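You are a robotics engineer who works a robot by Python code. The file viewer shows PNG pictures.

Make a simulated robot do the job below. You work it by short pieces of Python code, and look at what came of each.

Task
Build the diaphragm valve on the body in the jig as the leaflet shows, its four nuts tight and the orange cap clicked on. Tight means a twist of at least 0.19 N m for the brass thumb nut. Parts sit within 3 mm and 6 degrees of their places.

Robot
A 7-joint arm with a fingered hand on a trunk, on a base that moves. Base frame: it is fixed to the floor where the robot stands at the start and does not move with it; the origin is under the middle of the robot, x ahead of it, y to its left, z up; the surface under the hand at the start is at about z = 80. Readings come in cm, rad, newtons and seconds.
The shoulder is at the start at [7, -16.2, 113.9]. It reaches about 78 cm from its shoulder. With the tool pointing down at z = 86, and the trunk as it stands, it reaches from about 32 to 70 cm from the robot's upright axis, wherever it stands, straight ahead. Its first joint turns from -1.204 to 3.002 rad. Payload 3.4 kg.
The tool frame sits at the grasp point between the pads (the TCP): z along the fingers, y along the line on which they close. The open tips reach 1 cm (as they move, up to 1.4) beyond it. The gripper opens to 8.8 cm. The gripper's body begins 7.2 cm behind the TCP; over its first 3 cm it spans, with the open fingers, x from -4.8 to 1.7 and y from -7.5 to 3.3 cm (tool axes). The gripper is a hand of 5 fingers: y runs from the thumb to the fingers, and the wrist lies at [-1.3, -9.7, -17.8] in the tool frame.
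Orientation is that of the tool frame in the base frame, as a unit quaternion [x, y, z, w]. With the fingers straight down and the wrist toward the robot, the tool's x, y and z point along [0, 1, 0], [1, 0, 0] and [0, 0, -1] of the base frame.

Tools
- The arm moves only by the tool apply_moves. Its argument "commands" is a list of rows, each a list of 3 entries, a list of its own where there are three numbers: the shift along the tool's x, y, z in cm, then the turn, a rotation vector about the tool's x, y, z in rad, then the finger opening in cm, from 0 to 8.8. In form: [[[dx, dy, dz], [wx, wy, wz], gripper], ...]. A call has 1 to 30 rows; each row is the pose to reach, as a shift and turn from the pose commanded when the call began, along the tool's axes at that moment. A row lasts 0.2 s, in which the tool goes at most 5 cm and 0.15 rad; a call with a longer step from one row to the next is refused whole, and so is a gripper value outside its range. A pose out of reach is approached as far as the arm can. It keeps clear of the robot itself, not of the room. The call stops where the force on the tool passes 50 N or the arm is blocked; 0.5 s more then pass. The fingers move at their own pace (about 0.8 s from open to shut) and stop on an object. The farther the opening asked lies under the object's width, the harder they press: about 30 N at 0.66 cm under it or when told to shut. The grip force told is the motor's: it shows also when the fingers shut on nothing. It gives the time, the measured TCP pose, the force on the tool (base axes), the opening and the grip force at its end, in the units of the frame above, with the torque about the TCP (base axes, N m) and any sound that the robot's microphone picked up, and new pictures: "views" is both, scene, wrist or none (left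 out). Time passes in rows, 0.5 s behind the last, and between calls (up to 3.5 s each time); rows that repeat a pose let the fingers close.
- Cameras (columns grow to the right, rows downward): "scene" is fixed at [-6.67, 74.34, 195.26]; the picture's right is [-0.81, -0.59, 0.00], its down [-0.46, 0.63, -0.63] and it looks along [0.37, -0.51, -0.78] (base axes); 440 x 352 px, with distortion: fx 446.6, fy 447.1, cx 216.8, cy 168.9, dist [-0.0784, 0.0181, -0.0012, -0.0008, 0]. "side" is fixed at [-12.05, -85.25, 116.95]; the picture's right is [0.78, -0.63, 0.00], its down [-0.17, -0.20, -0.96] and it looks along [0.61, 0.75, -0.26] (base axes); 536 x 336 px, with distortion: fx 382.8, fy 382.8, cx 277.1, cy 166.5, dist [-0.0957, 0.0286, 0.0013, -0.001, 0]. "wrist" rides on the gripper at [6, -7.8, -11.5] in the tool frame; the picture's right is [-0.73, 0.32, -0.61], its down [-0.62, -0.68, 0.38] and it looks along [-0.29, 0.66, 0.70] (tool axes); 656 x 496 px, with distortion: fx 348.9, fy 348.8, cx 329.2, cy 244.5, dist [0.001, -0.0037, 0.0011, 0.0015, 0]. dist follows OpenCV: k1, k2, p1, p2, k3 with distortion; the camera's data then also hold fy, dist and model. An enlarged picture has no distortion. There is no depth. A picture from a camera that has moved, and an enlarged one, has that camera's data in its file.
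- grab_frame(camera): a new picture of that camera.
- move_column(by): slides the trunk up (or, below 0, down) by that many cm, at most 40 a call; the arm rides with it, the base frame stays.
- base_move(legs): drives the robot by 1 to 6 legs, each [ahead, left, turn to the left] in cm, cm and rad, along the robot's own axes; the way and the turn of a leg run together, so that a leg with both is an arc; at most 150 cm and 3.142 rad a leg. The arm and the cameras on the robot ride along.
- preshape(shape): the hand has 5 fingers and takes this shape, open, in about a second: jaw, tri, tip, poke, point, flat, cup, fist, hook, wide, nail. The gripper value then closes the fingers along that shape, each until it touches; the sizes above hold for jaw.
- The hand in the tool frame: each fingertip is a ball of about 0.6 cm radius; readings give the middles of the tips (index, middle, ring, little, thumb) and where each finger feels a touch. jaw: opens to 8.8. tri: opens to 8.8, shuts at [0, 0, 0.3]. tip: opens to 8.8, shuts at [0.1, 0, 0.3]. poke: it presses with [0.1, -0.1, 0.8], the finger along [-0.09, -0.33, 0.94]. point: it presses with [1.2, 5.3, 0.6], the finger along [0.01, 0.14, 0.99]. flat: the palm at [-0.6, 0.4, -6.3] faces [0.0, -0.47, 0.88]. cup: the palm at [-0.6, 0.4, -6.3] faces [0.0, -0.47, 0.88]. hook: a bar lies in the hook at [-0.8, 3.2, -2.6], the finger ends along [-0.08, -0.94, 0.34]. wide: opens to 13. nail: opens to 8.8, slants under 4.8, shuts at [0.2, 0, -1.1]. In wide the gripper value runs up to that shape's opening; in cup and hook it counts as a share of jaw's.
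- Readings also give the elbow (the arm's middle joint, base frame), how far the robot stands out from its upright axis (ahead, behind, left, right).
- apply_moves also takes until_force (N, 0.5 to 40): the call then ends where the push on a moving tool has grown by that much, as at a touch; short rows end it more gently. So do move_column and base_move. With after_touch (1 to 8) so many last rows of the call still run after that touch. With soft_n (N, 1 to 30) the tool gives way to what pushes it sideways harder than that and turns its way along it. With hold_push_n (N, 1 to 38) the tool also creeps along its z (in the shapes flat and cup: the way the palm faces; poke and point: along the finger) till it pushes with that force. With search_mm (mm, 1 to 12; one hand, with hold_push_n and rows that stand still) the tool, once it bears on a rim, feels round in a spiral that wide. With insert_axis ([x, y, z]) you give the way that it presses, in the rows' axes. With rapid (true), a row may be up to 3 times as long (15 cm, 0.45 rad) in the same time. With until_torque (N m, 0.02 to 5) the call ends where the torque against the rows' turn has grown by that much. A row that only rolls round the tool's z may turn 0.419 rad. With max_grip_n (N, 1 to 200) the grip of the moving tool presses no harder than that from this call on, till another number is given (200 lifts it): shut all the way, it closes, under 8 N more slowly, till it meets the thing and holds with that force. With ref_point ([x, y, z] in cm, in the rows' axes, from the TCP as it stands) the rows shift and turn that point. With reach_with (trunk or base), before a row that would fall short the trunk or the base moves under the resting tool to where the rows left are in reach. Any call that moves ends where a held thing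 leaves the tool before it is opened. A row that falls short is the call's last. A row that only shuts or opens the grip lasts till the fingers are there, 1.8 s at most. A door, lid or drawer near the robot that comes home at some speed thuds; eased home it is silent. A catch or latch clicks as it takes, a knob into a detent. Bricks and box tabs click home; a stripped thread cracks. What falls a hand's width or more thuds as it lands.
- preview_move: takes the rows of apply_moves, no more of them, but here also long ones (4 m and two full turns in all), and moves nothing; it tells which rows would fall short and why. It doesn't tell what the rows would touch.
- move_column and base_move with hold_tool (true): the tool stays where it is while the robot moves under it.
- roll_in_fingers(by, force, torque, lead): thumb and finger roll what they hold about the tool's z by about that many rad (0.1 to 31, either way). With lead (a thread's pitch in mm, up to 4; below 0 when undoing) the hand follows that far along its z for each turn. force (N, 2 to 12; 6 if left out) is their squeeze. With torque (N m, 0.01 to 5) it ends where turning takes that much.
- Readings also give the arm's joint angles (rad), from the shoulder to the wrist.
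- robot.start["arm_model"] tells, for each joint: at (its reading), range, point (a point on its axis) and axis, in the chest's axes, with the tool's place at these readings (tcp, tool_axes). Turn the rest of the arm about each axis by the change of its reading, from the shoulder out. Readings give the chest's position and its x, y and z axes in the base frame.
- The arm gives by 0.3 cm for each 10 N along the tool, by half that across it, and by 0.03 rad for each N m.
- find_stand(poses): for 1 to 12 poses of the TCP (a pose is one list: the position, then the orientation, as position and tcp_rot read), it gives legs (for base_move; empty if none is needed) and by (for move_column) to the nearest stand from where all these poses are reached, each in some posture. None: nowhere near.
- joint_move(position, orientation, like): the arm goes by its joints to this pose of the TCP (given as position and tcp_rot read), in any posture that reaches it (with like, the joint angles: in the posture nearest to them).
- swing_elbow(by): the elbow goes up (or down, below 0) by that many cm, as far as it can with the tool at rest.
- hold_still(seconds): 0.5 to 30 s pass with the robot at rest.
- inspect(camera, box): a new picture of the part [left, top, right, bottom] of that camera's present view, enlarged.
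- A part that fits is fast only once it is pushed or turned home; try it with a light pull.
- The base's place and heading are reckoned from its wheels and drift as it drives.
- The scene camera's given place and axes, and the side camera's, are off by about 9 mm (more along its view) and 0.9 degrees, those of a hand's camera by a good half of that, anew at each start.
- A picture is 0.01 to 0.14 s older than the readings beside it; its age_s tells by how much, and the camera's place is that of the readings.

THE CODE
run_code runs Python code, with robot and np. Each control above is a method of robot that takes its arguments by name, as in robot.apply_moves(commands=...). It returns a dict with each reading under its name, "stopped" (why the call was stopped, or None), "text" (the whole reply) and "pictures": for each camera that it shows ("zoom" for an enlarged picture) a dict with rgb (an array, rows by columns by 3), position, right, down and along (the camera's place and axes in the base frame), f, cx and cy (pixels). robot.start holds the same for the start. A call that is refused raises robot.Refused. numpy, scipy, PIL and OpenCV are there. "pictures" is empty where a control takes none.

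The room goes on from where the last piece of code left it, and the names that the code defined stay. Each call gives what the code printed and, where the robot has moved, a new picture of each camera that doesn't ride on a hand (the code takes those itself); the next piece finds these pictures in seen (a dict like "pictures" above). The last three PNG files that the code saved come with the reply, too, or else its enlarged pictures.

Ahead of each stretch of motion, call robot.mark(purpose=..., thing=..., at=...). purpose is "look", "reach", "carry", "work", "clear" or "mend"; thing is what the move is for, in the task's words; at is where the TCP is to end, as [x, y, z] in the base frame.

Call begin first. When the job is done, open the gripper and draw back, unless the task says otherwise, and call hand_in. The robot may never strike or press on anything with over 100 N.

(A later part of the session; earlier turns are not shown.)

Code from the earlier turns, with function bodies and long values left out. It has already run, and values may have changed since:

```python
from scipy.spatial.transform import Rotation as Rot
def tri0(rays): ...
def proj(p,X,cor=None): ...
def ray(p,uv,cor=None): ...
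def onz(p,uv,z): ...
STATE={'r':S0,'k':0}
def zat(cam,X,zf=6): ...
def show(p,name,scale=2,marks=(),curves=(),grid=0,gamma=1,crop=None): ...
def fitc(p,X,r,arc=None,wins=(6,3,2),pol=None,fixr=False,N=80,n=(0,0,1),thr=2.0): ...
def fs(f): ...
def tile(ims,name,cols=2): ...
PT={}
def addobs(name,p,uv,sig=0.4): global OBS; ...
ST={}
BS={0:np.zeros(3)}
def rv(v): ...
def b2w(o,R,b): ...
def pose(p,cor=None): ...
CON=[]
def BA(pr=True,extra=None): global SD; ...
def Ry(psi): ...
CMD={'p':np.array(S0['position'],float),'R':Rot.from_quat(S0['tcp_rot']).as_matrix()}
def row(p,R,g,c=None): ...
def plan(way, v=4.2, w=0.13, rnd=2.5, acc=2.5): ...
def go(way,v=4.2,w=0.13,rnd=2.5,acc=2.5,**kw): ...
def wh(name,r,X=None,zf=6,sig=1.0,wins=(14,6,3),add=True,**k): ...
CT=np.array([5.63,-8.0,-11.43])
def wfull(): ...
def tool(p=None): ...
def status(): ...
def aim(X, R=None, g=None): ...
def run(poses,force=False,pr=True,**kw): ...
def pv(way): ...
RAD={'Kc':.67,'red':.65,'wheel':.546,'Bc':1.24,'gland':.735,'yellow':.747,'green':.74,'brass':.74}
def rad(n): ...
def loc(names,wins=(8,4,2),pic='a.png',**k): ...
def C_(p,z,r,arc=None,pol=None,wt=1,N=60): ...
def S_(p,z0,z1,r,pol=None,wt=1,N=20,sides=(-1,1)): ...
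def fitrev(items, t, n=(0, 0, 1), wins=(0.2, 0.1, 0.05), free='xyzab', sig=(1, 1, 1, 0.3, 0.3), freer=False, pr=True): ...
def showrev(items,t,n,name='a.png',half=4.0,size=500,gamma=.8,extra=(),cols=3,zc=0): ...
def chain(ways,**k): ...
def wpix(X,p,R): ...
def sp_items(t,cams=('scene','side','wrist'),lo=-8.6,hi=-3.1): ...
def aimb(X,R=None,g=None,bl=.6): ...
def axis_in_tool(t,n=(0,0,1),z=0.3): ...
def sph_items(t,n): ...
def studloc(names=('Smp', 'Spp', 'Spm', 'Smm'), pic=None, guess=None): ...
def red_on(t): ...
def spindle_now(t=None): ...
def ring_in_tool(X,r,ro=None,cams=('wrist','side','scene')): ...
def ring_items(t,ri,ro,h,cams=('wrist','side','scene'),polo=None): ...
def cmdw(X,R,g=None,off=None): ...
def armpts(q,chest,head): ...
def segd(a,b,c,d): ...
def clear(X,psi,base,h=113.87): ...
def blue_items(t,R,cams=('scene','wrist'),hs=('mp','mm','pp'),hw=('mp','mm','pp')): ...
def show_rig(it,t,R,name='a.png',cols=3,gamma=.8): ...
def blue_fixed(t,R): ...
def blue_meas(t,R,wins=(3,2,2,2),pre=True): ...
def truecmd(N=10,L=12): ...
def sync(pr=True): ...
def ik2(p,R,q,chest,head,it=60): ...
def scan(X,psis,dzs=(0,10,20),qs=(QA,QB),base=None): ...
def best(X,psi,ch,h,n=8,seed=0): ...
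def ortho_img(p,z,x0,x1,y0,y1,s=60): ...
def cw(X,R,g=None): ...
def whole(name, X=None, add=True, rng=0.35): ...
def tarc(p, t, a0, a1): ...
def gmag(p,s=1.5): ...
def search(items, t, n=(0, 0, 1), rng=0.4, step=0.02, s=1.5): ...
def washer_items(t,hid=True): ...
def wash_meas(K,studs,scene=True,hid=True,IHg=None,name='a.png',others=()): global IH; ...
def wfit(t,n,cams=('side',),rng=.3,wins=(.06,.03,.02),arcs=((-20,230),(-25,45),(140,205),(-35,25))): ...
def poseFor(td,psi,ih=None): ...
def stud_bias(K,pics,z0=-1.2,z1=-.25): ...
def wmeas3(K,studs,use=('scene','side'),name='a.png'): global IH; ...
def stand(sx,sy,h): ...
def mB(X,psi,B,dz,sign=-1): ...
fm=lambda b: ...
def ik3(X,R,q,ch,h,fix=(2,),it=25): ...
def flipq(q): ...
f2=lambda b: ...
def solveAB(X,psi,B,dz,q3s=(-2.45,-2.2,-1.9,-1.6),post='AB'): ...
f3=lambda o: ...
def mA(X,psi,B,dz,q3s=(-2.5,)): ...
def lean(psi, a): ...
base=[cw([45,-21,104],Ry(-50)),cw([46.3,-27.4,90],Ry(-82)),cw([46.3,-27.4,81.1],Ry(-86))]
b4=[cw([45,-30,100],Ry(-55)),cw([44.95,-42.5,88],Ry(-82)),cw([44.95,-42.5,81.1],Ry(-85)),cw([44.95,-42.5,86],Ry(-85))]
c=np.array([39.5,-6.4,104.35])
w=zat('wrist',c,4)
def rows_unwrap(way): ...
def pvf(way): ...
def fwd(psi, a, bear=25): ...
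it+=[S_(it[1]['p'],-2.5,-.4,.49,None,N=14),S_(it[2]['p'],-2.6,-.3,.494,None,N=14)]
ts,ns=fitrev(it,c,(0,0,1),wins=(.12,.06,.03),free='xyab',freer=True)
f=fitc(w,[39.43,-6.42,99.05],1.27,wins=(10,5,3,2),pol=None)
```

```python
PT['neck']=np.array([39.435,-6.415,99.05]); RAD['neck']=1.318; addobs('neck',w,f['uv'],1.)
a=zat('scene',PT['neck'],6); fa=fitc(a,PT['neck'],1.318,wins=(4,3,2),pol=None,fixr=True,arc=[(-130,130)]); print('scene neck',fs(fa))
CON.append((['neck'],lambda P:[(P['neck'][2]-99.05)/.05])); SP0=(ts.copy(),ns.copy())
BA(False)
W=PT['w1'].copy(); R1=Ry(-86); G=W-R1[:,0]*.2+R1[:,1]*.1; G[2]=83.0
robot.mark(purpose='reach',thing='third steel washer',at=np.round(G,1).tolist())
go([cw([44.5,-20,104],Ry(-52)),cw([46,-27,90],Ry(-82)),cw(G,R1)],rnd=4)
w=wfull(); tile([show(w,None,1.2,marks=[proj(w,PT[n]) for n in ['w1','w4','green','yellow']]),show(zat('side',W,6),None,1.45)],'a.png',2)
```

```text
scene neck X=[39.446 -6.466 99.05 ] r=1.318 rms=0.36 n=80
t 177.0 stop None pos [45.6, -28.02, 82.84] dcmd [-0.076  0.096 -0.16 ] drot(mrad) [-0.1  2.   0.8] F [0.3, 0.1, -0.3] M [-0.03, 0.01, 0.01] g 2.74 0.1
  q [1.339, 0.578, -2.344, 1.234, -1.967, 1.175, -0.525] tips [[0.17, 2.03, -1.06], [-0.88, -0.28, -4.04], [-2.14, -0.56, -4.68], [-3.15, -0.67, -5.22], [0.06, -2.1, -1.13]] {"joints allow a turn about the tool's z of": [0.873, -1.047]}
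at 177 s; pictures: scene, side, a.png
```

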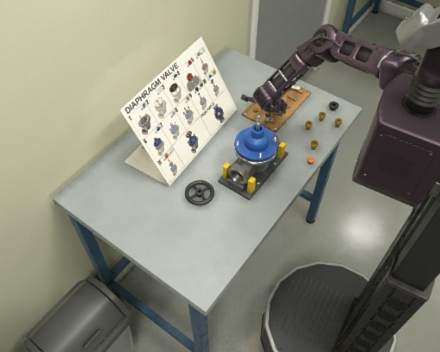

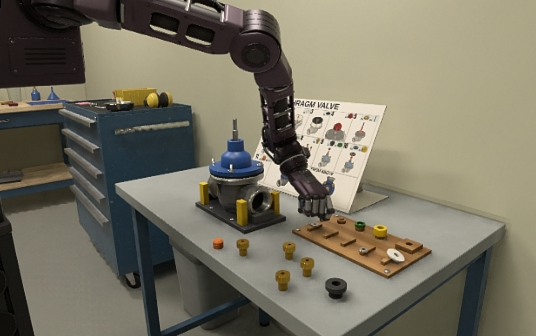

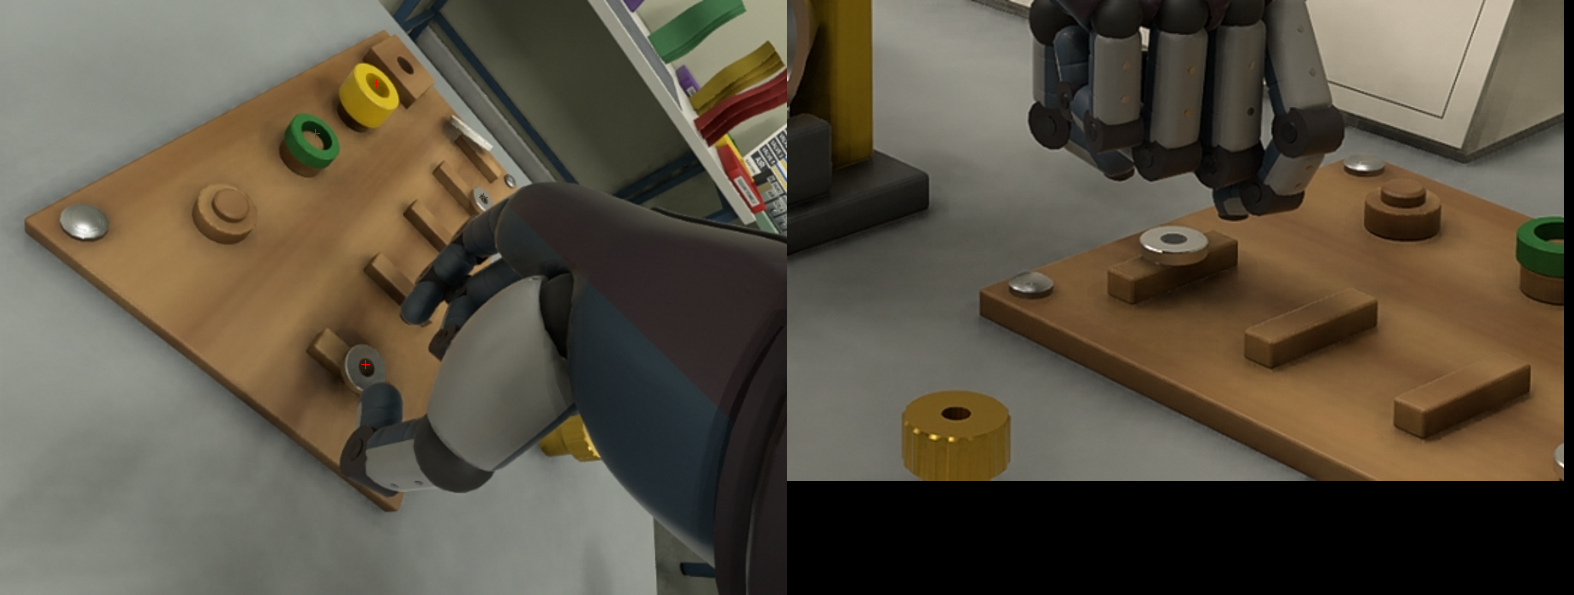

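```python
F=[whole('w1')]
for n in ['green','yellow']:
    f=wh(n,rad(n),pol=None,wins=(12,6,3,2),add=True); F.append(f)
BA(False); print(ST[STATE['k']]); p,Rt=status()
W=PT['w1'].copy(); G=W-R1[:,0]*.2+R1[:,1]*.08; G[2]=W[2]-.55
c=aim(G,R1); c0=cw(G,R1); print(c[0]-c0[0]); c=((c[0]+c0[0])/2,c[1],c[2])
go([c],v=.5,acc=1.5,until_force=3)
whole('w1'); wh('green',rad('green'),pol=None,wins=(12,6,3,2)); wh('yellow',rad('yellow'),pol=None,wins=(12,6,3,2)); BA(False); p,Rt=status(); print('washer in tool',Rt.T@(PT['w1']-p))
w=zat('wrist',W,4); tile([show(w,None,1.1,marks=[proj(w,W)]),show(zat('side',W,6),None,1.45)],'a.png',2)
```

```text
w1 X=[ 46.22  -27.373  81.84 ] r=0.356 rms=0.30 n=80 d [-0.101  0.058  0.   ]
green X=[ 53.633 -34.381  82.237] r=0.749 rms=0.14 n=80 d [-0.104  0.054  0.   ]
yellow X=[ 53.63  -39.876  82.988] r=0.758 rms=0.12 n=80 d [-0.111  0.066  0.   ]
[-0.    -0.     0.     0.038 -0.024  0.001]
true [ 46.108 -27.467  82.817] true-cmd [-0.068  0.107 -0.183] rot [-1.7  4.2  2.3] true-read [ 0.009  0.012 -0.023]
[ 0.067 -0.108  0.183]
t 178.3 stop None pos [45.72, -28.09, 81.36] dcmd [ 0.066  0.025 -0.021] drot(mrad) [0.3 4.3 3.5] F [0.4, -0.1, 0.3] M [0.04, 0.0, -0.04] g 2.74 0.1
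  q [1.262, 0.576, -2.265, 1.169, -2.014, 1.178, -0.553] tips [[0.17, 2.03, -1.06], [-0.88, -0.28, -4.04], [-2.14, -0.56, -4.68], [-3.15, -0.67, -5.22], [0.06, -2.1, -1.13]] {"joints allow a turn about the tool's z of": [0.698, -1.047]}
w1 X=[ 46.329 -27.444  81.84 ] r=0.356 rms=0.10 n=80 d [ 0.015 -0.018  0.   ]
green X=[ 53.707 -34.355  82.237] r=0.741 rms=0.11 n=80 d [-0.023  0.076  0.   ]
yellow X=[ 53.719 -39.784  82.987] r=0.749 rms=0.12 n=80 d [-0.013  0.153  0.   ]
true [ 46.096 -27.59   81.333] true-cmd [-0.062 -0.035 -0.048] rot [0.8 5.4 5.6] true-read [-0.128 -0.061 -0.027]
washer in tool [ 0.227 -0.142 -0.504]
at 178 s; pictures: scene, side, a.png
```

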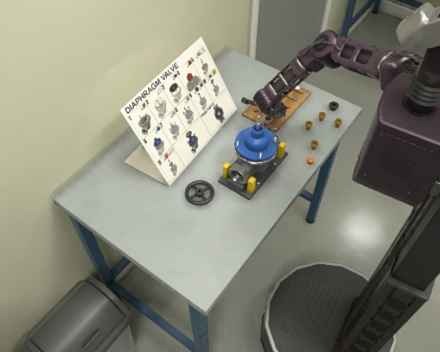

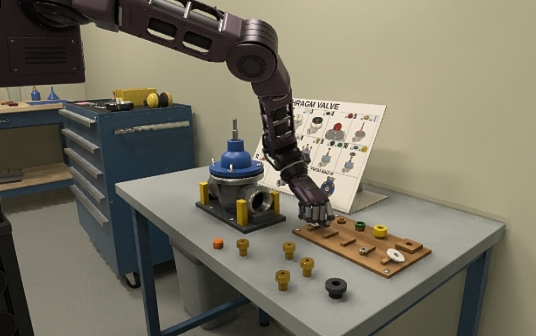

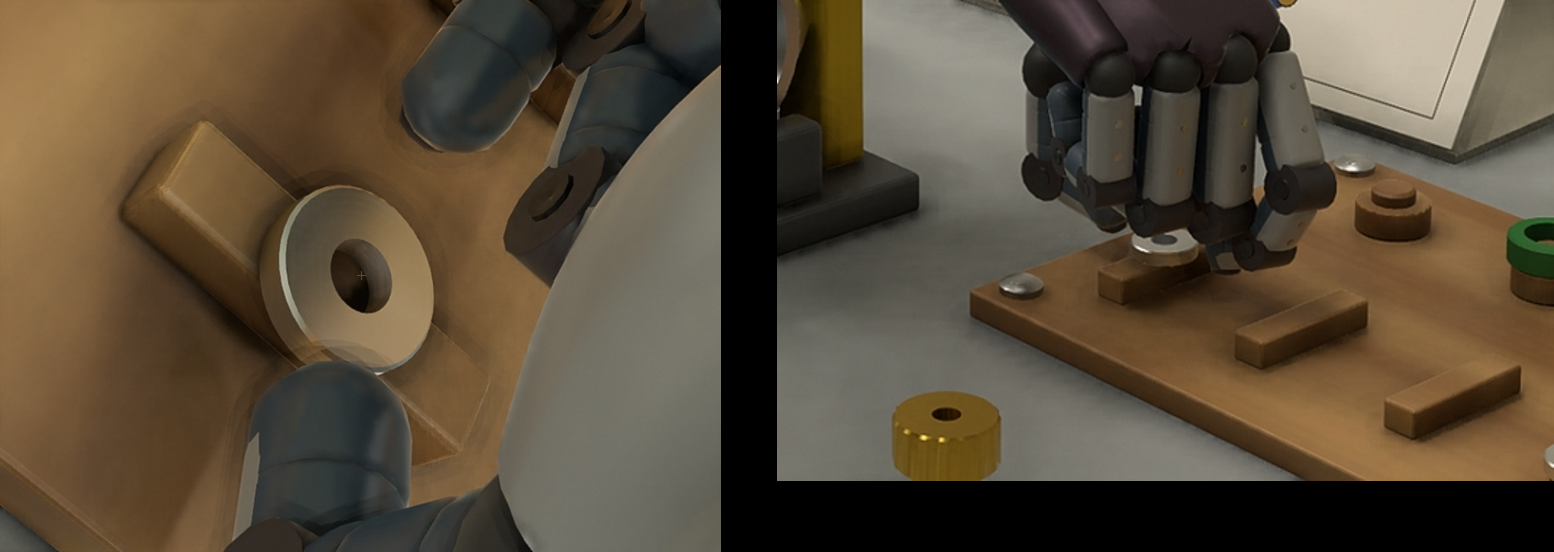

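```python
p0=CMD['p']-[0,0,.08]
r=run([(p0,CMD['R'],2.8),(p0,CMD['R'],0.),(p0,CMD['R'],0.)],max_grip_n=5)
robot.mark(purpose='carry',thing='third steel washer',at=[35.3,-2.2,95.4])
r=run([(p0+[0,0,z],CMD['R'],0.) for z in (.5,1.2,2.0,2.6)])
wh('green',rad('green'),pol=None,wins=(12,6,3,2)); wh('yellow',rad('yellow'),pol=None,wins=(12,6,3,2)); BA(False)
p,Rt=status(); t=p+Rt@np.array([.25,-.18,-.58]); w=zat('wrist',t,6); s=zat('side',t,6); tile([show(w,None,1.2,grid=50),show(s,None,1.4)],'a.png',2)
```

```text
t 180.1 stop None pos [45.66, -28.15, 81.4] dcmd [ 0.006 -0.035  0.099] drot(mrad) [0.3 4.3 3.5] F [-0.2, -1.0, 1.7] M [0.0, 0.07, -0.03] g 1.19 3.1
  q [1.258, 0.574, -2.265, 1.162, -2.012, 1.175, -0.555] tips [[0.19, 1.13, -1.02], [-0.68, -0.27, -4.51], [-2.14, -0.56, -5.09], [-3.01, -0.69, -5.62], [0.27, -1.44, -1.17]] {'mean force': [0.07, -0.04, 1.33], 'touch': [[0.09, 0.65, -0.59], None, None, None, [0.43, -1.08, -0.56]], "joints allow a turn about the tool's z of": [0.698, -1.047]}
t 181.3 stop None pos [45.75, -28.07, 83.91] dcmd [0.096 0.045 0.009] drot(mrad) [0.3 4.3 3.5] F [0.2, -0.4, -0.8] M [-0.01, 0.02, -0.01] g 1.16 2.8
  q [1.33, 0.62, -2.267, 1.265, -2.016, 1.227, -0.545] tips [[0.19, 1.13, -1.02], [-0.68, -0.27, -4.51], [-2.1, -0.47, -5.09], [-2.95, -0.55, -5.6], [0.27, -1.44, -1.17]] {'touch': [[0.07, 0.7, -0.49], None, None, None, [0.43, -1.08, -0.61]], "joints allow a turn about the tool's z of": [0.873, -1.222]}
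green X=[ 53.823 -34.435  82.231] r=0.749 rms=0.13 n=80 d [0.093 0.003 0.   ]
yellow X=[ 53.822 -39.947  82.979] r=0.758 rms=0.09 n=80 d [ 0.088 -0.001  0.   ]
true [ 46.258 -27.618  83.853] true-cmd [ 0.121 -0.062 -0.048] rot [-0.   6.2  4.4] true-read [ 0.025 -0.109 -0.057]
at 181 s; pictures: scene, side, a.png
```

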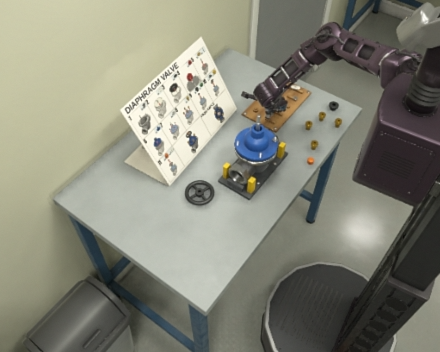

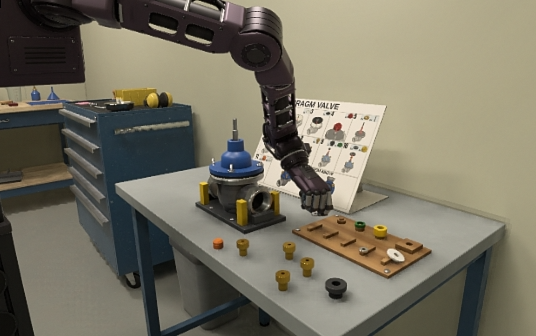

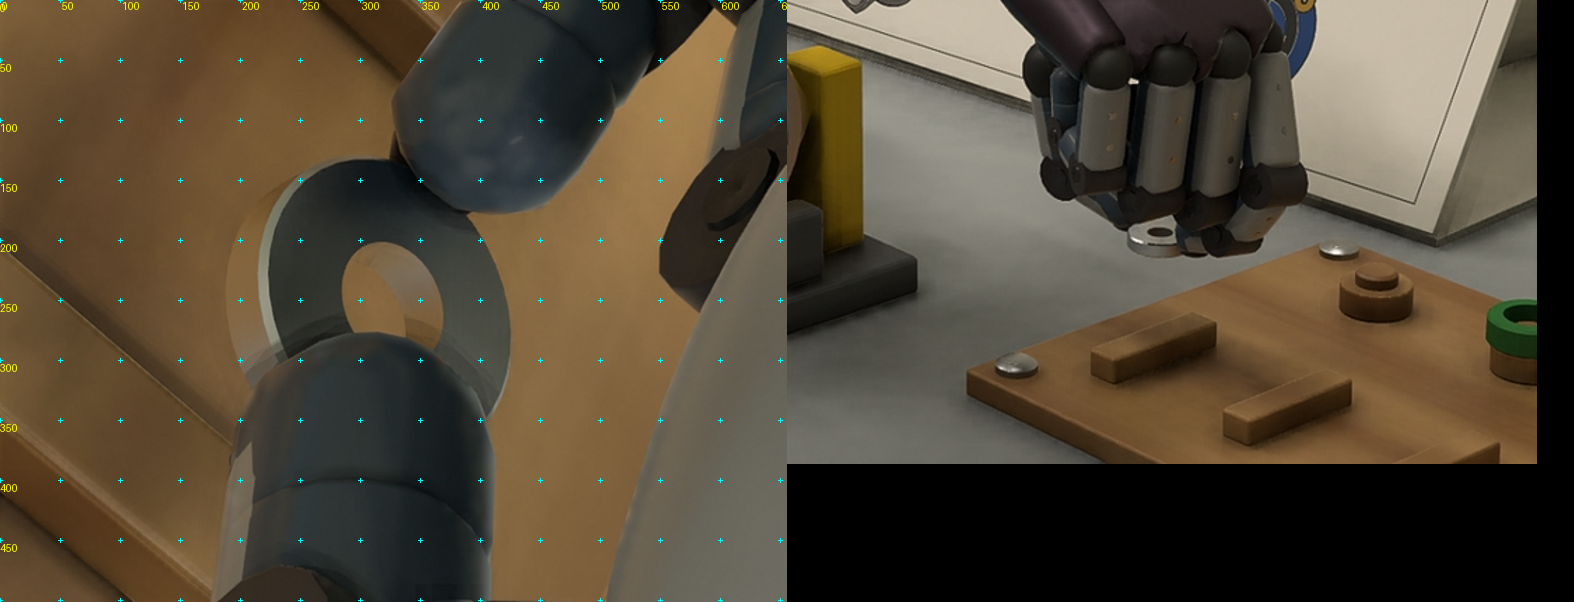

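```python
def wfit_from(uv,w,s=None,n0=(0,0,1),zt=-.58):
    p,Rt=tool(); o,v=ray(w,uv); t0=o+v*((zt-Rt[:,2]@(o-p))/(Rt[:,2]@v))
    it=[C_(w,0,.357,[tarc(w,t0,-20,230)],None,N=60),C_(w,0,.858,[tarc(w,t0,-30,55),tarc(w,t0,135,215)],None,N=70),C_(w,-.40,.89,[tarc(w,t0,-35,10)],None,wt=.7,N=25)]
    t,n=fitrev(it,t0,n0,wins=(.06,.04,.025,.02),sig=(1,1,.5,.3,.3))
    if s is not None:
        it=it+[C_(s,0,.357,None,None,wt=1.5,N=24),C_(s,-.4,.89,[(-70,10)],None,wt=1.5,N=24)]
        t,n=fitrev(it,t,n,wins=(.1,.05,.025),sig=(1,1,.3,.2,.2))
    showrev(it,t,n,'a.png',half=1.8,size=600); return (Rt.T@(t-p),Rt.T@n)
IH=wfit_from((327,250),w,s); print(IH)
X,R=poseFor(PT['Smp']+[0,0,1.5],-127); print(X)
way=[cw([46,-26.5,88],Ry(-85)),cw([42,-19,104],fwd(-88,6)),cw([37,-9,107.5],fwd(-105,8)),cw([34.6,-2.2,105],fwd(-124,4)),cw(X+[-.3,.2,3],R),cw(X,R)]
pl=plan(way,v=3.8,rnd=3); print(len(pl),pvf(pl))
```

```text
rev [ 46.452 -27.497  84.327] tilt deg [ 1.21 -1.14] wrc52/60:0.04 wrc61/69:0.07 wrc23/25:0.28 
rev [ 46.479 -27.444  84.393] tilt deg [ 0.59 -0.9 ] wrc52/60:0.04 wrc62/69:0.07 wrc23/25:0.55 sic23/24:0.13 sic24/24:0.14 
(array([ 0.232, -0.159, -0.541]), array([ 0.007,  0.015, -1.   ]))
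[35.041 -2.215 95.391]
16 ok
at 181 s; pictures: scene, side, a.png
```

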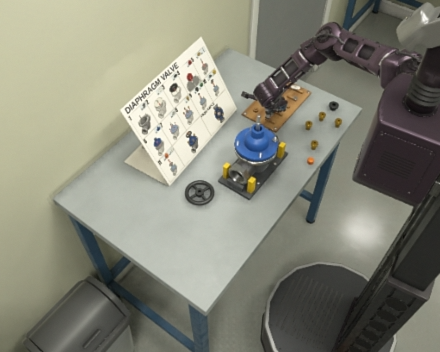

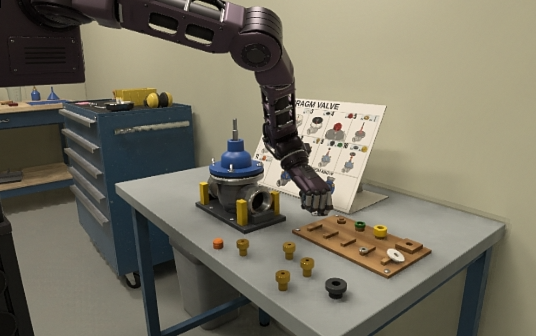

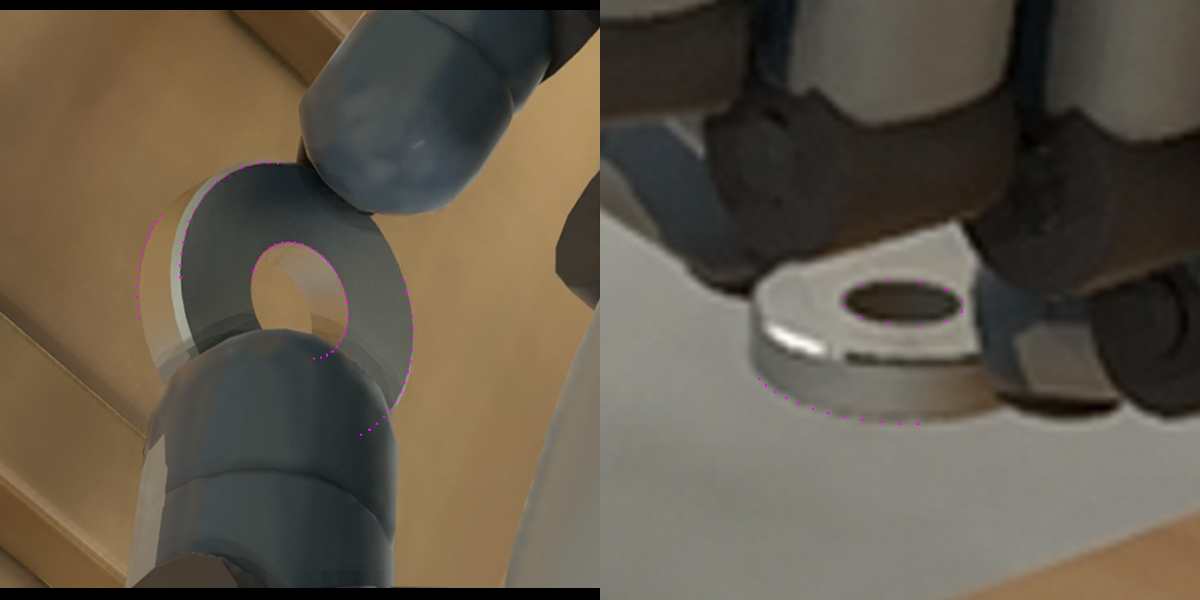

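```python
def _box(q,lo,hi): return np.linalg.norm(np.maximum(0,np.maximum(np.array(lo)-q,q-np.array(hi))),axis=-1)
def _cap(q,a,b,r):
    a=np.array(a,float);b=np.array(b,float); s=np.clip((q-a)@(b-a)/((b-a)@(b-a)),0,1); return np.linalg.norm(q-(a+s[:,None]*(b-a)),axis=1)-r
def obst():
    th=np.linspace(0,2*np.pi,24,endpoint=False); P=[]
    for z,r in [(104.35,.5),(103,.5),(101.55,.7),(100.3,.7),(99.05,2.0),(98,2.0),(96.8,2.1),(96.3,3.0),(95.7,3.5),(95,3.78),(93.5,3.78)]+EXTRA_OB:
        P.append(np.c_[39.45+r*np.cos(th),-6.4+r*np.sin(th),np.full(24,z)])
    return np.vstack(P)
EXTRA_OB=[]
def handgap(pl,low=0.0,pr=True):
    O=obst(); out=[]
    prev=(CMD['p'],CMD['R'])
    for p_,R_,g in pl:
        for s in (.5,1):
            pp_=prev[0]+s*(p_-prev[0]); RR=rv(s*Rot.from_matrix(R_@prev[1].T).as_rotvec())@prev[1]; X,R=b2w(pp_,RR,STATE['b']); q=(O-X)@R
            d=dict(tips=_box(q,[-1.6,-g/2-2.6,-3],[1.1,g/2+2.6,low]).min(),fing=_box(q,[-4.8,-1.5,-7.2],[1.8,4.2,-1.2]).min(),thumb=_box(q,[-1.2,-5.2,-7.2],[1.7,-1.5,-2]).min(),body=_box(q,[-4.8,-7.5,-10.2],[1.7,3.3,-7.2]).min(),wrist=_cap(q,[-1.3,-4,-12],[-1.3,-9.7,-17.8],4.3).min(),cam=_cap(q,[6,-7.8,-11.5],[2.5,-10,-15],2.0).min())
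            k=min(d,key=d.get); out.append((d[k],k,np.round(X,1)))
        prev=(p_,R_)
    if pr: print(' '.join('%.1f%s'%(a,k[:2]) for a,k,_ in out[1::2]),'| min',min(out,key=lambda a:a[0]))
    return min(a[0] for a in out)
assert handgap(pl)>.8
run(pl)
w=wfull(); t=PT['Smp']+[0,0,1.5]; tile([show(w,None,1.1,marks=[proj(w,PT[n]) for n in ['Smm','Smp','Spm','Spp','neck']]),show(zat('side',t,6),None,1.4),show(zat('scene',t,6),None,1.5)],'b.png',2)
```

```text
6.6wr 6.6wr 6.1wr 6.9wr 7.8bo 7.5bo 6.6th 4.5th 3.5ti 3.3ti 2.8ti 3.7ti 4.1fi 3.3fi 2.0ti 1.2fi | min (np.float64(1.197775040634649), 'fing', array([35. , -2.2, 95.4]))
t 184.1 stop stopped in row 12: the held thing left the tool; the commanded pose is now the measured one pos [36.23, -8.81, 107.13] dcmd [-0.1   0.13 -0.15] drot(mrad) [0. 0. 0.] F [0.3, -0.9, 0.9] M [-0.01, 0.02, 0.03] g 0.03 2.5
  q [2.133, 0.234, -2.44, 1.962, -1.171, 1.337, 0.195] tips [[0.33, 0.27, -1.07], [-0.71, -0.38, -3.98], [-2.06, -0.55, -4.67], [-2.95, -0.67, -5.23], [0.22, -0.77, -1.12]] {"joints allow a turn about the tool's z of": [2.793, -1.571], 'heard': 'thud', 'stopped in row 12': 'the held thing left the tool; the commanded pose is now the measured one'}
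at 185 s; pictures: scene, side, b.png
```

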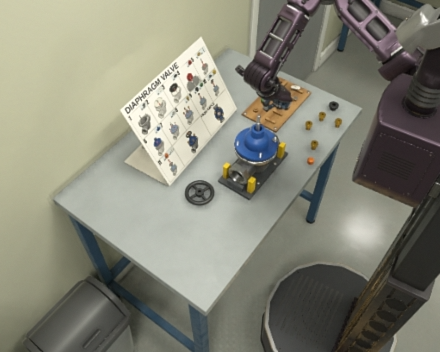

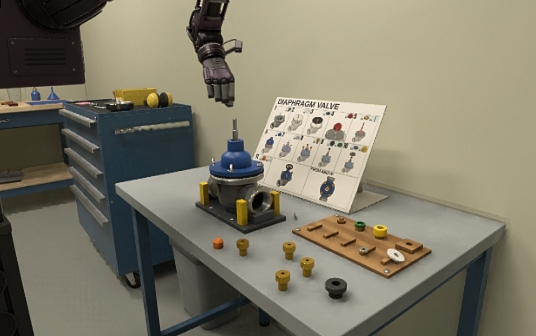

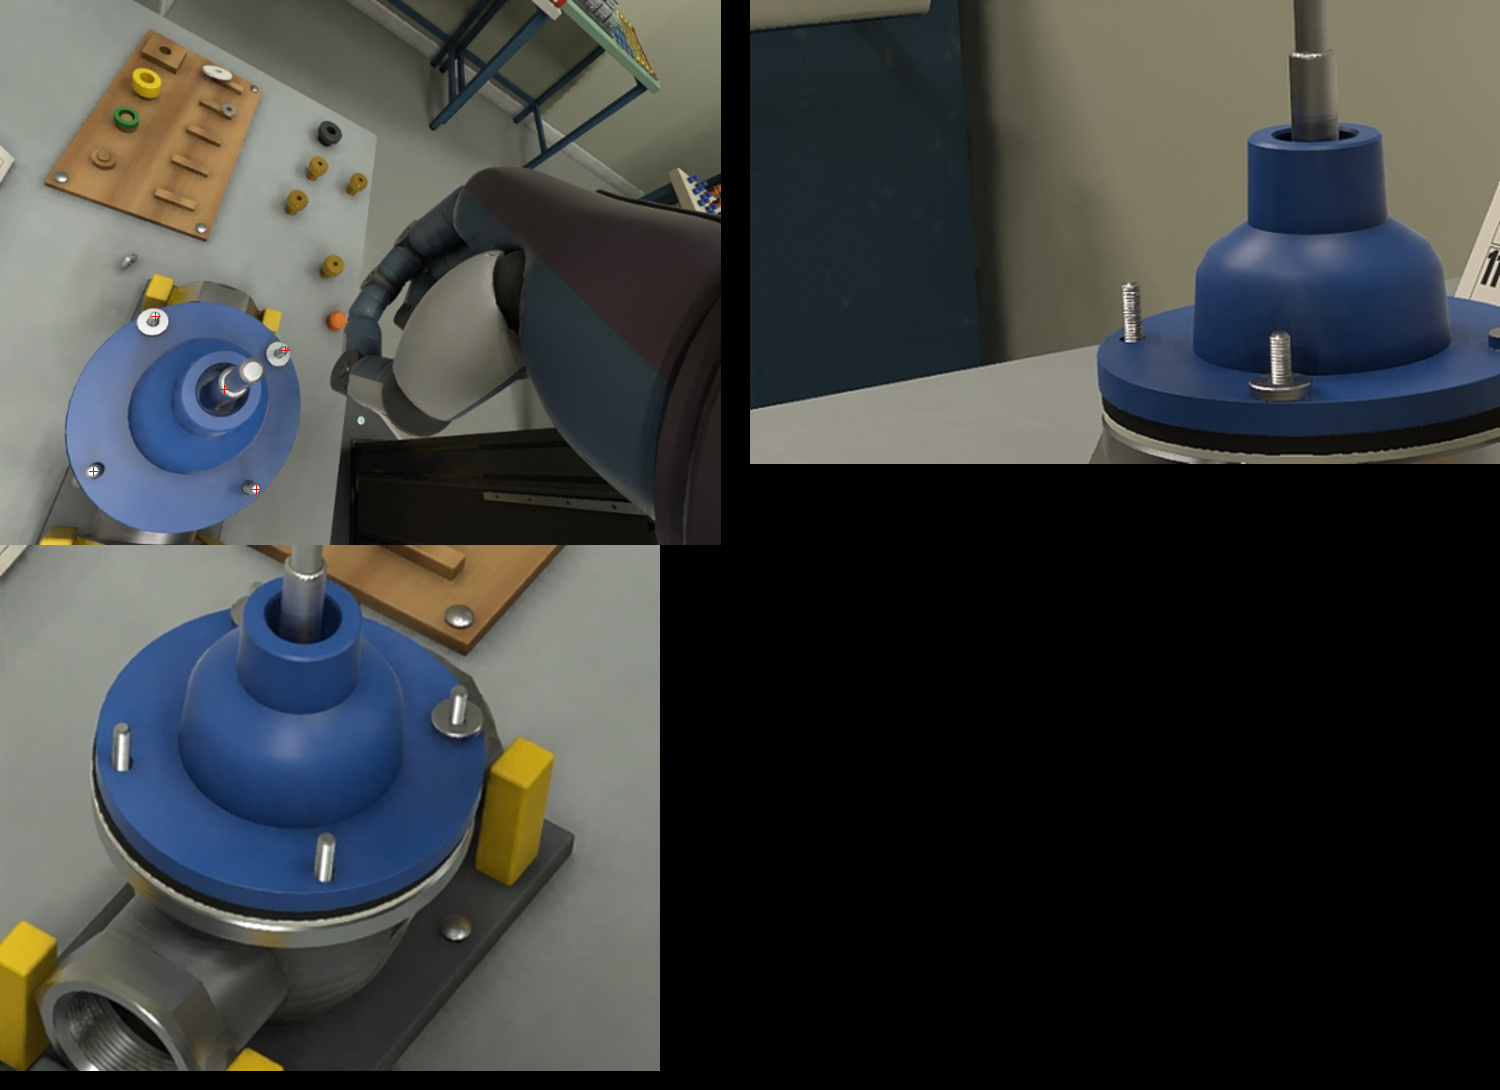

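```python
sync(); studloc(); 
w=wfull(); Xw=onz(w,(129/1.1,261/1.1),80.6); print(Xw)
zw=zat('wrist',Xw,6); zs=zat('side',Xw,6); zc=zat('scene',Xw,6)
tile([show(zw,None,1.1,marks=[proj(zw,Xw)]),show(zs,None,1.4,marks=[proj(zs,Xw)]),show(zc,None,1.5,marks=[proj(zc,Xw)])],'a.png',2)
```

```text
sync [-0.067  0.34  -0.023] [-5.4  0.4  1. ] 0.016 18
shift -0.05 0.05 39.7
Smp X=[35.272 -2.156 94.431] r=0.200 rms=0.12 n=80 [-0.051  0.063  0.   ] 
Spp X=[43.634 -2.164 94.431] r=0.200 rms=0.15 n=80 [-0.049  0.052  0.   ] 
Spm X=[ 43.626 -10.527  94.432] r=0.200 rms=0.14 n=80 [-0.059  0.048  0.   ] 
Smm X=[ 35.259 -10.519  94.431] r=0.200 rms=0.14 n=74 [-0.066  0.059  0.   ] 
station [-0.    -0.     0.001  0.037 -0.034 -0.01 ]
[ 47.995 -19.439  80.6  ]
at 185 s; pictures: scene, side, a.png
```

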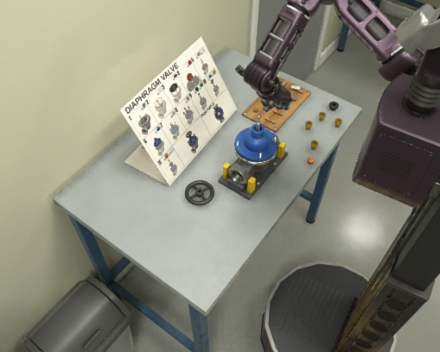

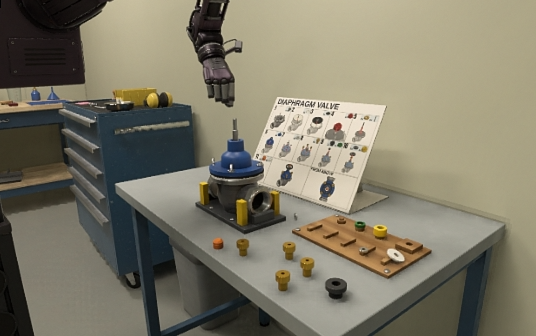

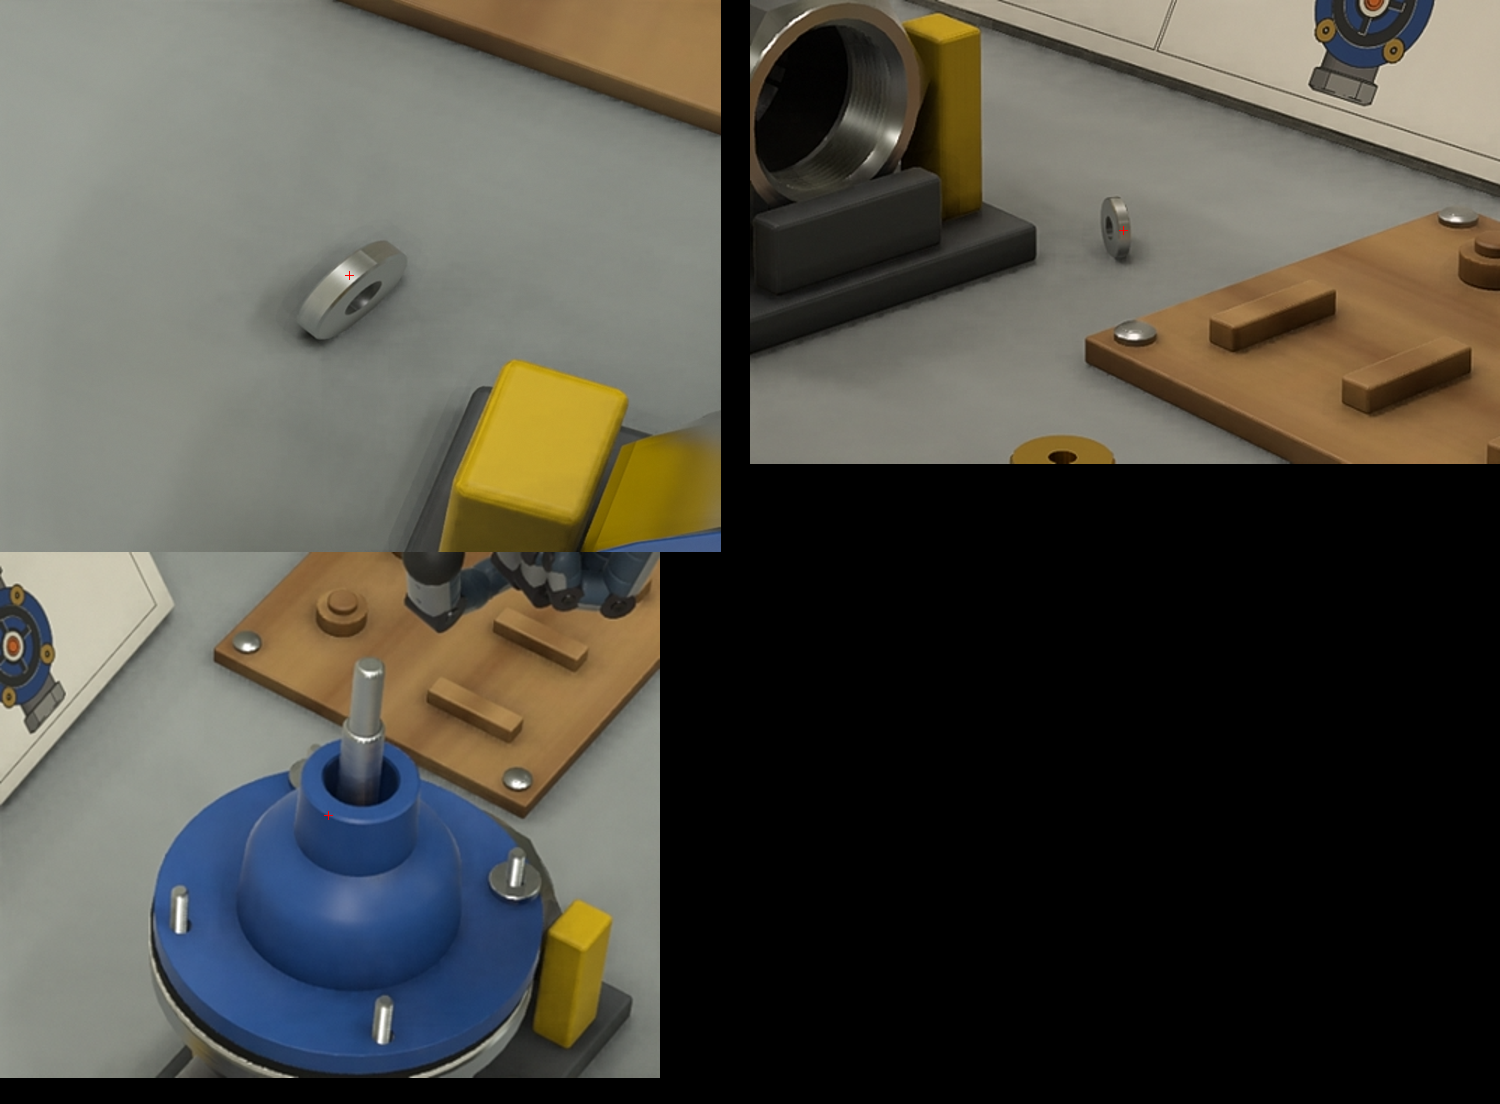

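```python
Xc,e=tri0([ray(zw,(352/1.1,290/1.1)),ray(zs,((1116-750)/1.4,228/1.4))])[:2]; print(Xc,e)
def ringpts(c,b,r,h):
    ax=np.array([np.cos(b),np.sin(b),0]); u=np.array([-ax[1],ax[0],0]); th=np.linspace(0,2*np.pi,60); return c+ax*h+r*(np.cos(th)[:,None]*u+np.sin(th)[:,None]*np.array([0,0,1.]))
A=onz(zw,(310/1.1,331/1.1),80.8);B_=onz(zw,(396/1.1,250/1.1),80.8); print(A,B_,np.degrees(np.arctan2(*(A-B_)[[1,0]])))
bw=np.arctan2(*(A-B_)[[1,0]])-np.pi/2
ims=[]
for q in (zw,zs):
    u,v=proj(q,Xc); h=2*q['f']/np.linalg.norm(Xc-pose(q)[0])
    ims.append(show(q,None,250/h,curves=[proj(q,ringpts(Xc,bw,r,hh)) for r in (.88,.357) for hh in (-.2,.2)],crop=(u-h,v-h,u+h,v+h)).resize((500,500)))
tile(ims,'a.png',2)
print('jig corner',onz(zs,((1036-750)/1.4,258/1.4),79.9),'post top',tri0([ray(zw,(513/1.1,361/1.1)),ray(zs,((980-750)/1.4,24/1.4))]))
print('board edge',onz(zs,((1087-750)/1.4,363/1.4),79.9),onz(zw,(720/1.1,131/1.1),79.9),onz(zw,(340/1.1,0),79.9))
```

```text
[ 47.881 -19.209  80.629] [np.float64(0.009777109852958783), np.float64(0.009777109852981233)]
[ 48.13  -18.272  80.8  ] [ 47.534 -20.009  80.8  ] 71.0580637599175
jig corner [ 45.715 -18.083  79.9  ] post top (array([ 45.034, -16.294,  86.905]), [np.float64(0.05297790635342225), np.float64(0.05297790635341622)])
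board edge [ 42.014 -24.593  79.9  ] [ 43.787 -24.509  79.9  ] [ 49.978 -24.467  79.9  ]
at 185 s; pictures: a.png
```

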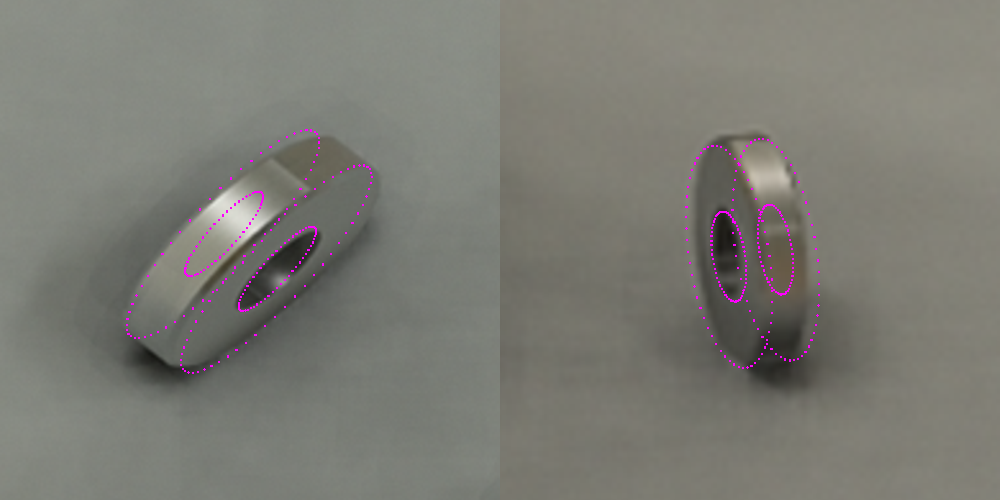

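```python
_ob0=obst
def obst():
    th=np.linspace(0,2*np.pi,48,endpoint=False); P=[_ob0()]
    for z in (92.6,90.2): P.append(np.c_[39.5+7.4*np.cos(th),-6.4+7.4*np.sin(th),np.full(48,z)])
    for x in (45.05,43.5,35.5,33.95):
        for y in (-16.35,-14.2,1.4,3.55): P.append(np.array([[x,y,z] for z in (86.9,85,83,81)]))
    P.append(np.array([[39.5+3.6*np.cos(a),y,85.6+3.6*np.sin(a)] for a in np.linspace(0,np.pi,9) for y in (-17.6,-15,2.2,4.8)]))
    return np.vstack(P)
Rk=Ry(40); dpush=np.array([np.cos(np.radians(-23)),np.sin(np.radians(-23)),0]); dpl=np.array([-dpush[1],dpush[0],0])
ball=Xc-1.25*dpush-.15*dpl; Gk=ball-Rk@np.array([.1,-2.1,0]); Gk[2]=80.65; print(Gk)
way=[cw([43,-16,107],Ry(-55),2.8),cw([49.5,-19.5,101],Ry(5),2.8),cw(Gk+[.7,-.8,9],Rk,2.8),cw(Gk+[0,0,2.3],Rk,2.8)]
pl=plan(way,v=4.0,w=.14,rnd=3); print(len(pl),pvf(pl)); handgap(pl+[cw(Gk,Rk,2.8)])
```

```text
[ 48.345 -17.585  80.65 ]
22 ok
3.2ti 3.1ti 3.1ti 3.4ti 3.9ti 4.7ti 5.6ti 6.3th 6.4th 6.8th 7.5th 8.4th 8.8ca 8.8ca 8.9ca 8.1ca 7.6ti 6.5ti 4.8ti 2.8ti 1.5fi 1.3fi 1.1ca | min (np.float64(1.136607812476492), 'cam', array([ 48.3, -17.6,  80.6]))
at 185 s; pictures: scene, side
```

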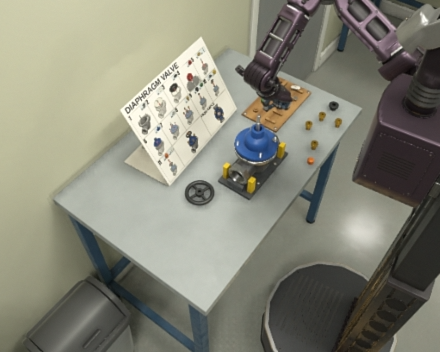

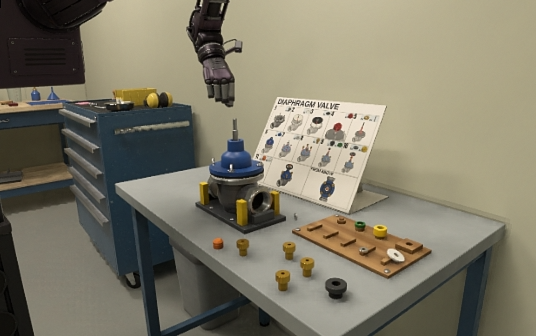

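```python
Rk=Ry(45); Gk=ball-Rk@np.array([.1,-2.1,0]); Gk[2]=80.65
way=[cw([43,-16,107],Ry(-55),2.8),cw([49.5,-19.5,101],Ry(8),2.8),cw(Gk+[.7,-.8,9],Rk,2.8),cw(Gk+[0,0,2.3],Rk,2.8)]
pl=plan(way,v=4.0,w=.14,rnd=3); handgap(pl+[cw(Gk,Rk,2.8)])
robot.mark(purpose='mend',thing='dropped steel washer (tip it flat)',at=np.round(Gk,1).tolist())
run(pl); status()
w=wfull(); tile([show(w,None,1.1,marks=[proj(w,x) for x in [Xc,PT['Spm'],PT['Smm']]]),show(zat('side',Xc+[-2,0,5],3),None,1.4),show(zat('side',Xc,6),None,1.4),show(zat('scene',Xc+[-2,0,5],4),None,1.5)],'b.png',2)
```

```text
3.2ti 3.1ti 3.1ti 3.3ti 3.9ti 4.6ti 5.5ti 6.3ti 6.4th 6.7th 7.3th 8.1th 9.0ca 8.9ca 9.0ca 9.0ca 8.3ca 7.6ti 6.3ti 4.9ti 2.7fi 1.5fi 1.2fi 1.2fi | min (np.float64(1.2205580535712321), 'fing', array([ 48.2, -17.4,  83. ]))
NOT RUN: would fall short: row 21 (row 21: joint 3, 7 at its end (1 is at the shoulder); short by 3.2 cm and 0.07 rad; another posture of the arm reaches the last pose; with reach_with the robot looks for a place from which the rows are in reach)

Traceback (most recent call last):
  File "code150", line 5, in <module>
    run(pl); status()
    ~~~^^^^
  File "code35", line 20, in run
    if 'every row is in reach' not in pv['text']: print('NOT RUN:',pv['text'].split('fingertips')[0]); raise RuntimeError('reach')
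                                                                                                       ^^^^^^^^^^^^^^^^^^^^^^^^^^^
RuntimeError: reach
at 185 s; pictures: scene, side
```

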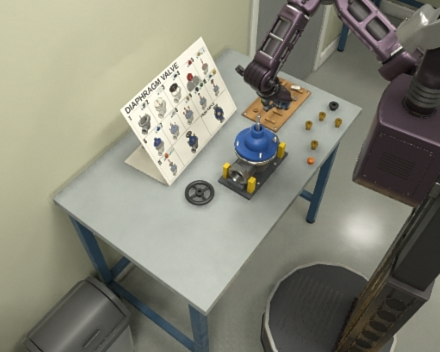

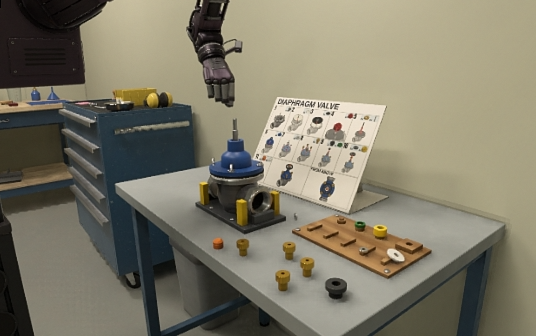

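```python
for psi,a in ((38,0),(33,0),(33,6),(28,6),(28,10),(24,10)):
    Rk=lean(psi,a); Gk=np.r_[ball[:2],81.75]-Rk@np.array([.1,-2.1,-1.1])
    way=[cw([43,-16,107],Ry(-55),2.8),cw([49.5,-19.5,101],Ry(0),2.8),cw(Gk+[.7,-.8,9],Rk,2.8),cw(Gk+[0,0,2.3],Rk,2.8)]
    pl=plan(way,v=4.0,w=.14,rnd=3); more=[cw(Gk,Rk,2.8),cw(Gk+1.6*dpush,Rk,2.8),cw([49,-19.8,81],Ry(psi-3),2.8),cw([49,-19.8,79.4],Ry(psi-3),2.8)]
    print(psi,a,np.round(Gk,2),pvf(pl+more)[:90],round(handgap(pl+more,pr=False),2),round(handgap(more[-1:],pr=False),2))
```

```text
38 0 [ 48.39 -17.64  80.65] ok 0.47 -0.86
33 0 [ 48.49 -17.8   80.65] ok -0.06 -0.7
33 6 [ 48.42 -17.7   80.65] ok -0.06 -0.7
28 6 [ 48.52 -17.86  80.65] ok -0.3 -0.5
28 10 [ 48.48 -17.79  80.65] ok -0.3 -0.5
24 10 [ 48.55 -17.92  80.65] ok -0.19 -0.32
at 185 s; pictures: scene, side
```

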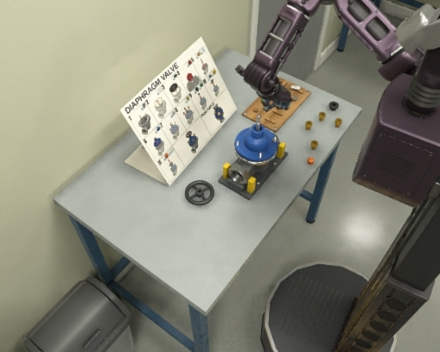

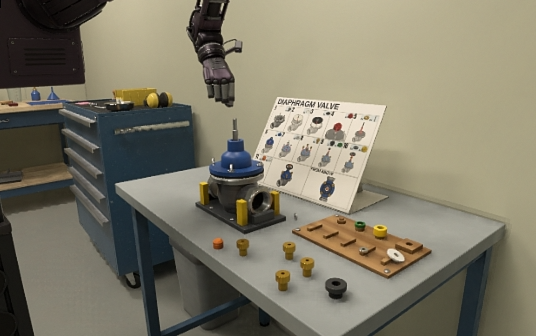

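```python
p,Rt=tool(); cam=p+Rt@CT
a=zat('side',np.array([40,-16,86.]),6); b=zat('side',cam,6); c=zat('scene',cam,6)
ring=lambda y,zc,r:np.array([[39.5+r*np.cos(t),y,zc+r*np.sin(t)] for t in np.linspace(0,2*np.pi,50)])
ax=lambda q:[proj(q,np.array([cam+Rt[:,i]*s for s in np.arange(-2,2.1,.5)])) for i in range(3)]
tile([show(a,None,1.45,curves=[proj(a,ring(-17.6,85.6,3.6))],grid=50),show(b,None,1.45,curves=ax(b)),show(c,None,1.6,curves=ax(c)),show(zat('wrist',np.array([40,-16,86.]),2.5),None,1.1)],'a.png',2)
```

```text
at 185 s; pictures: a.png
```

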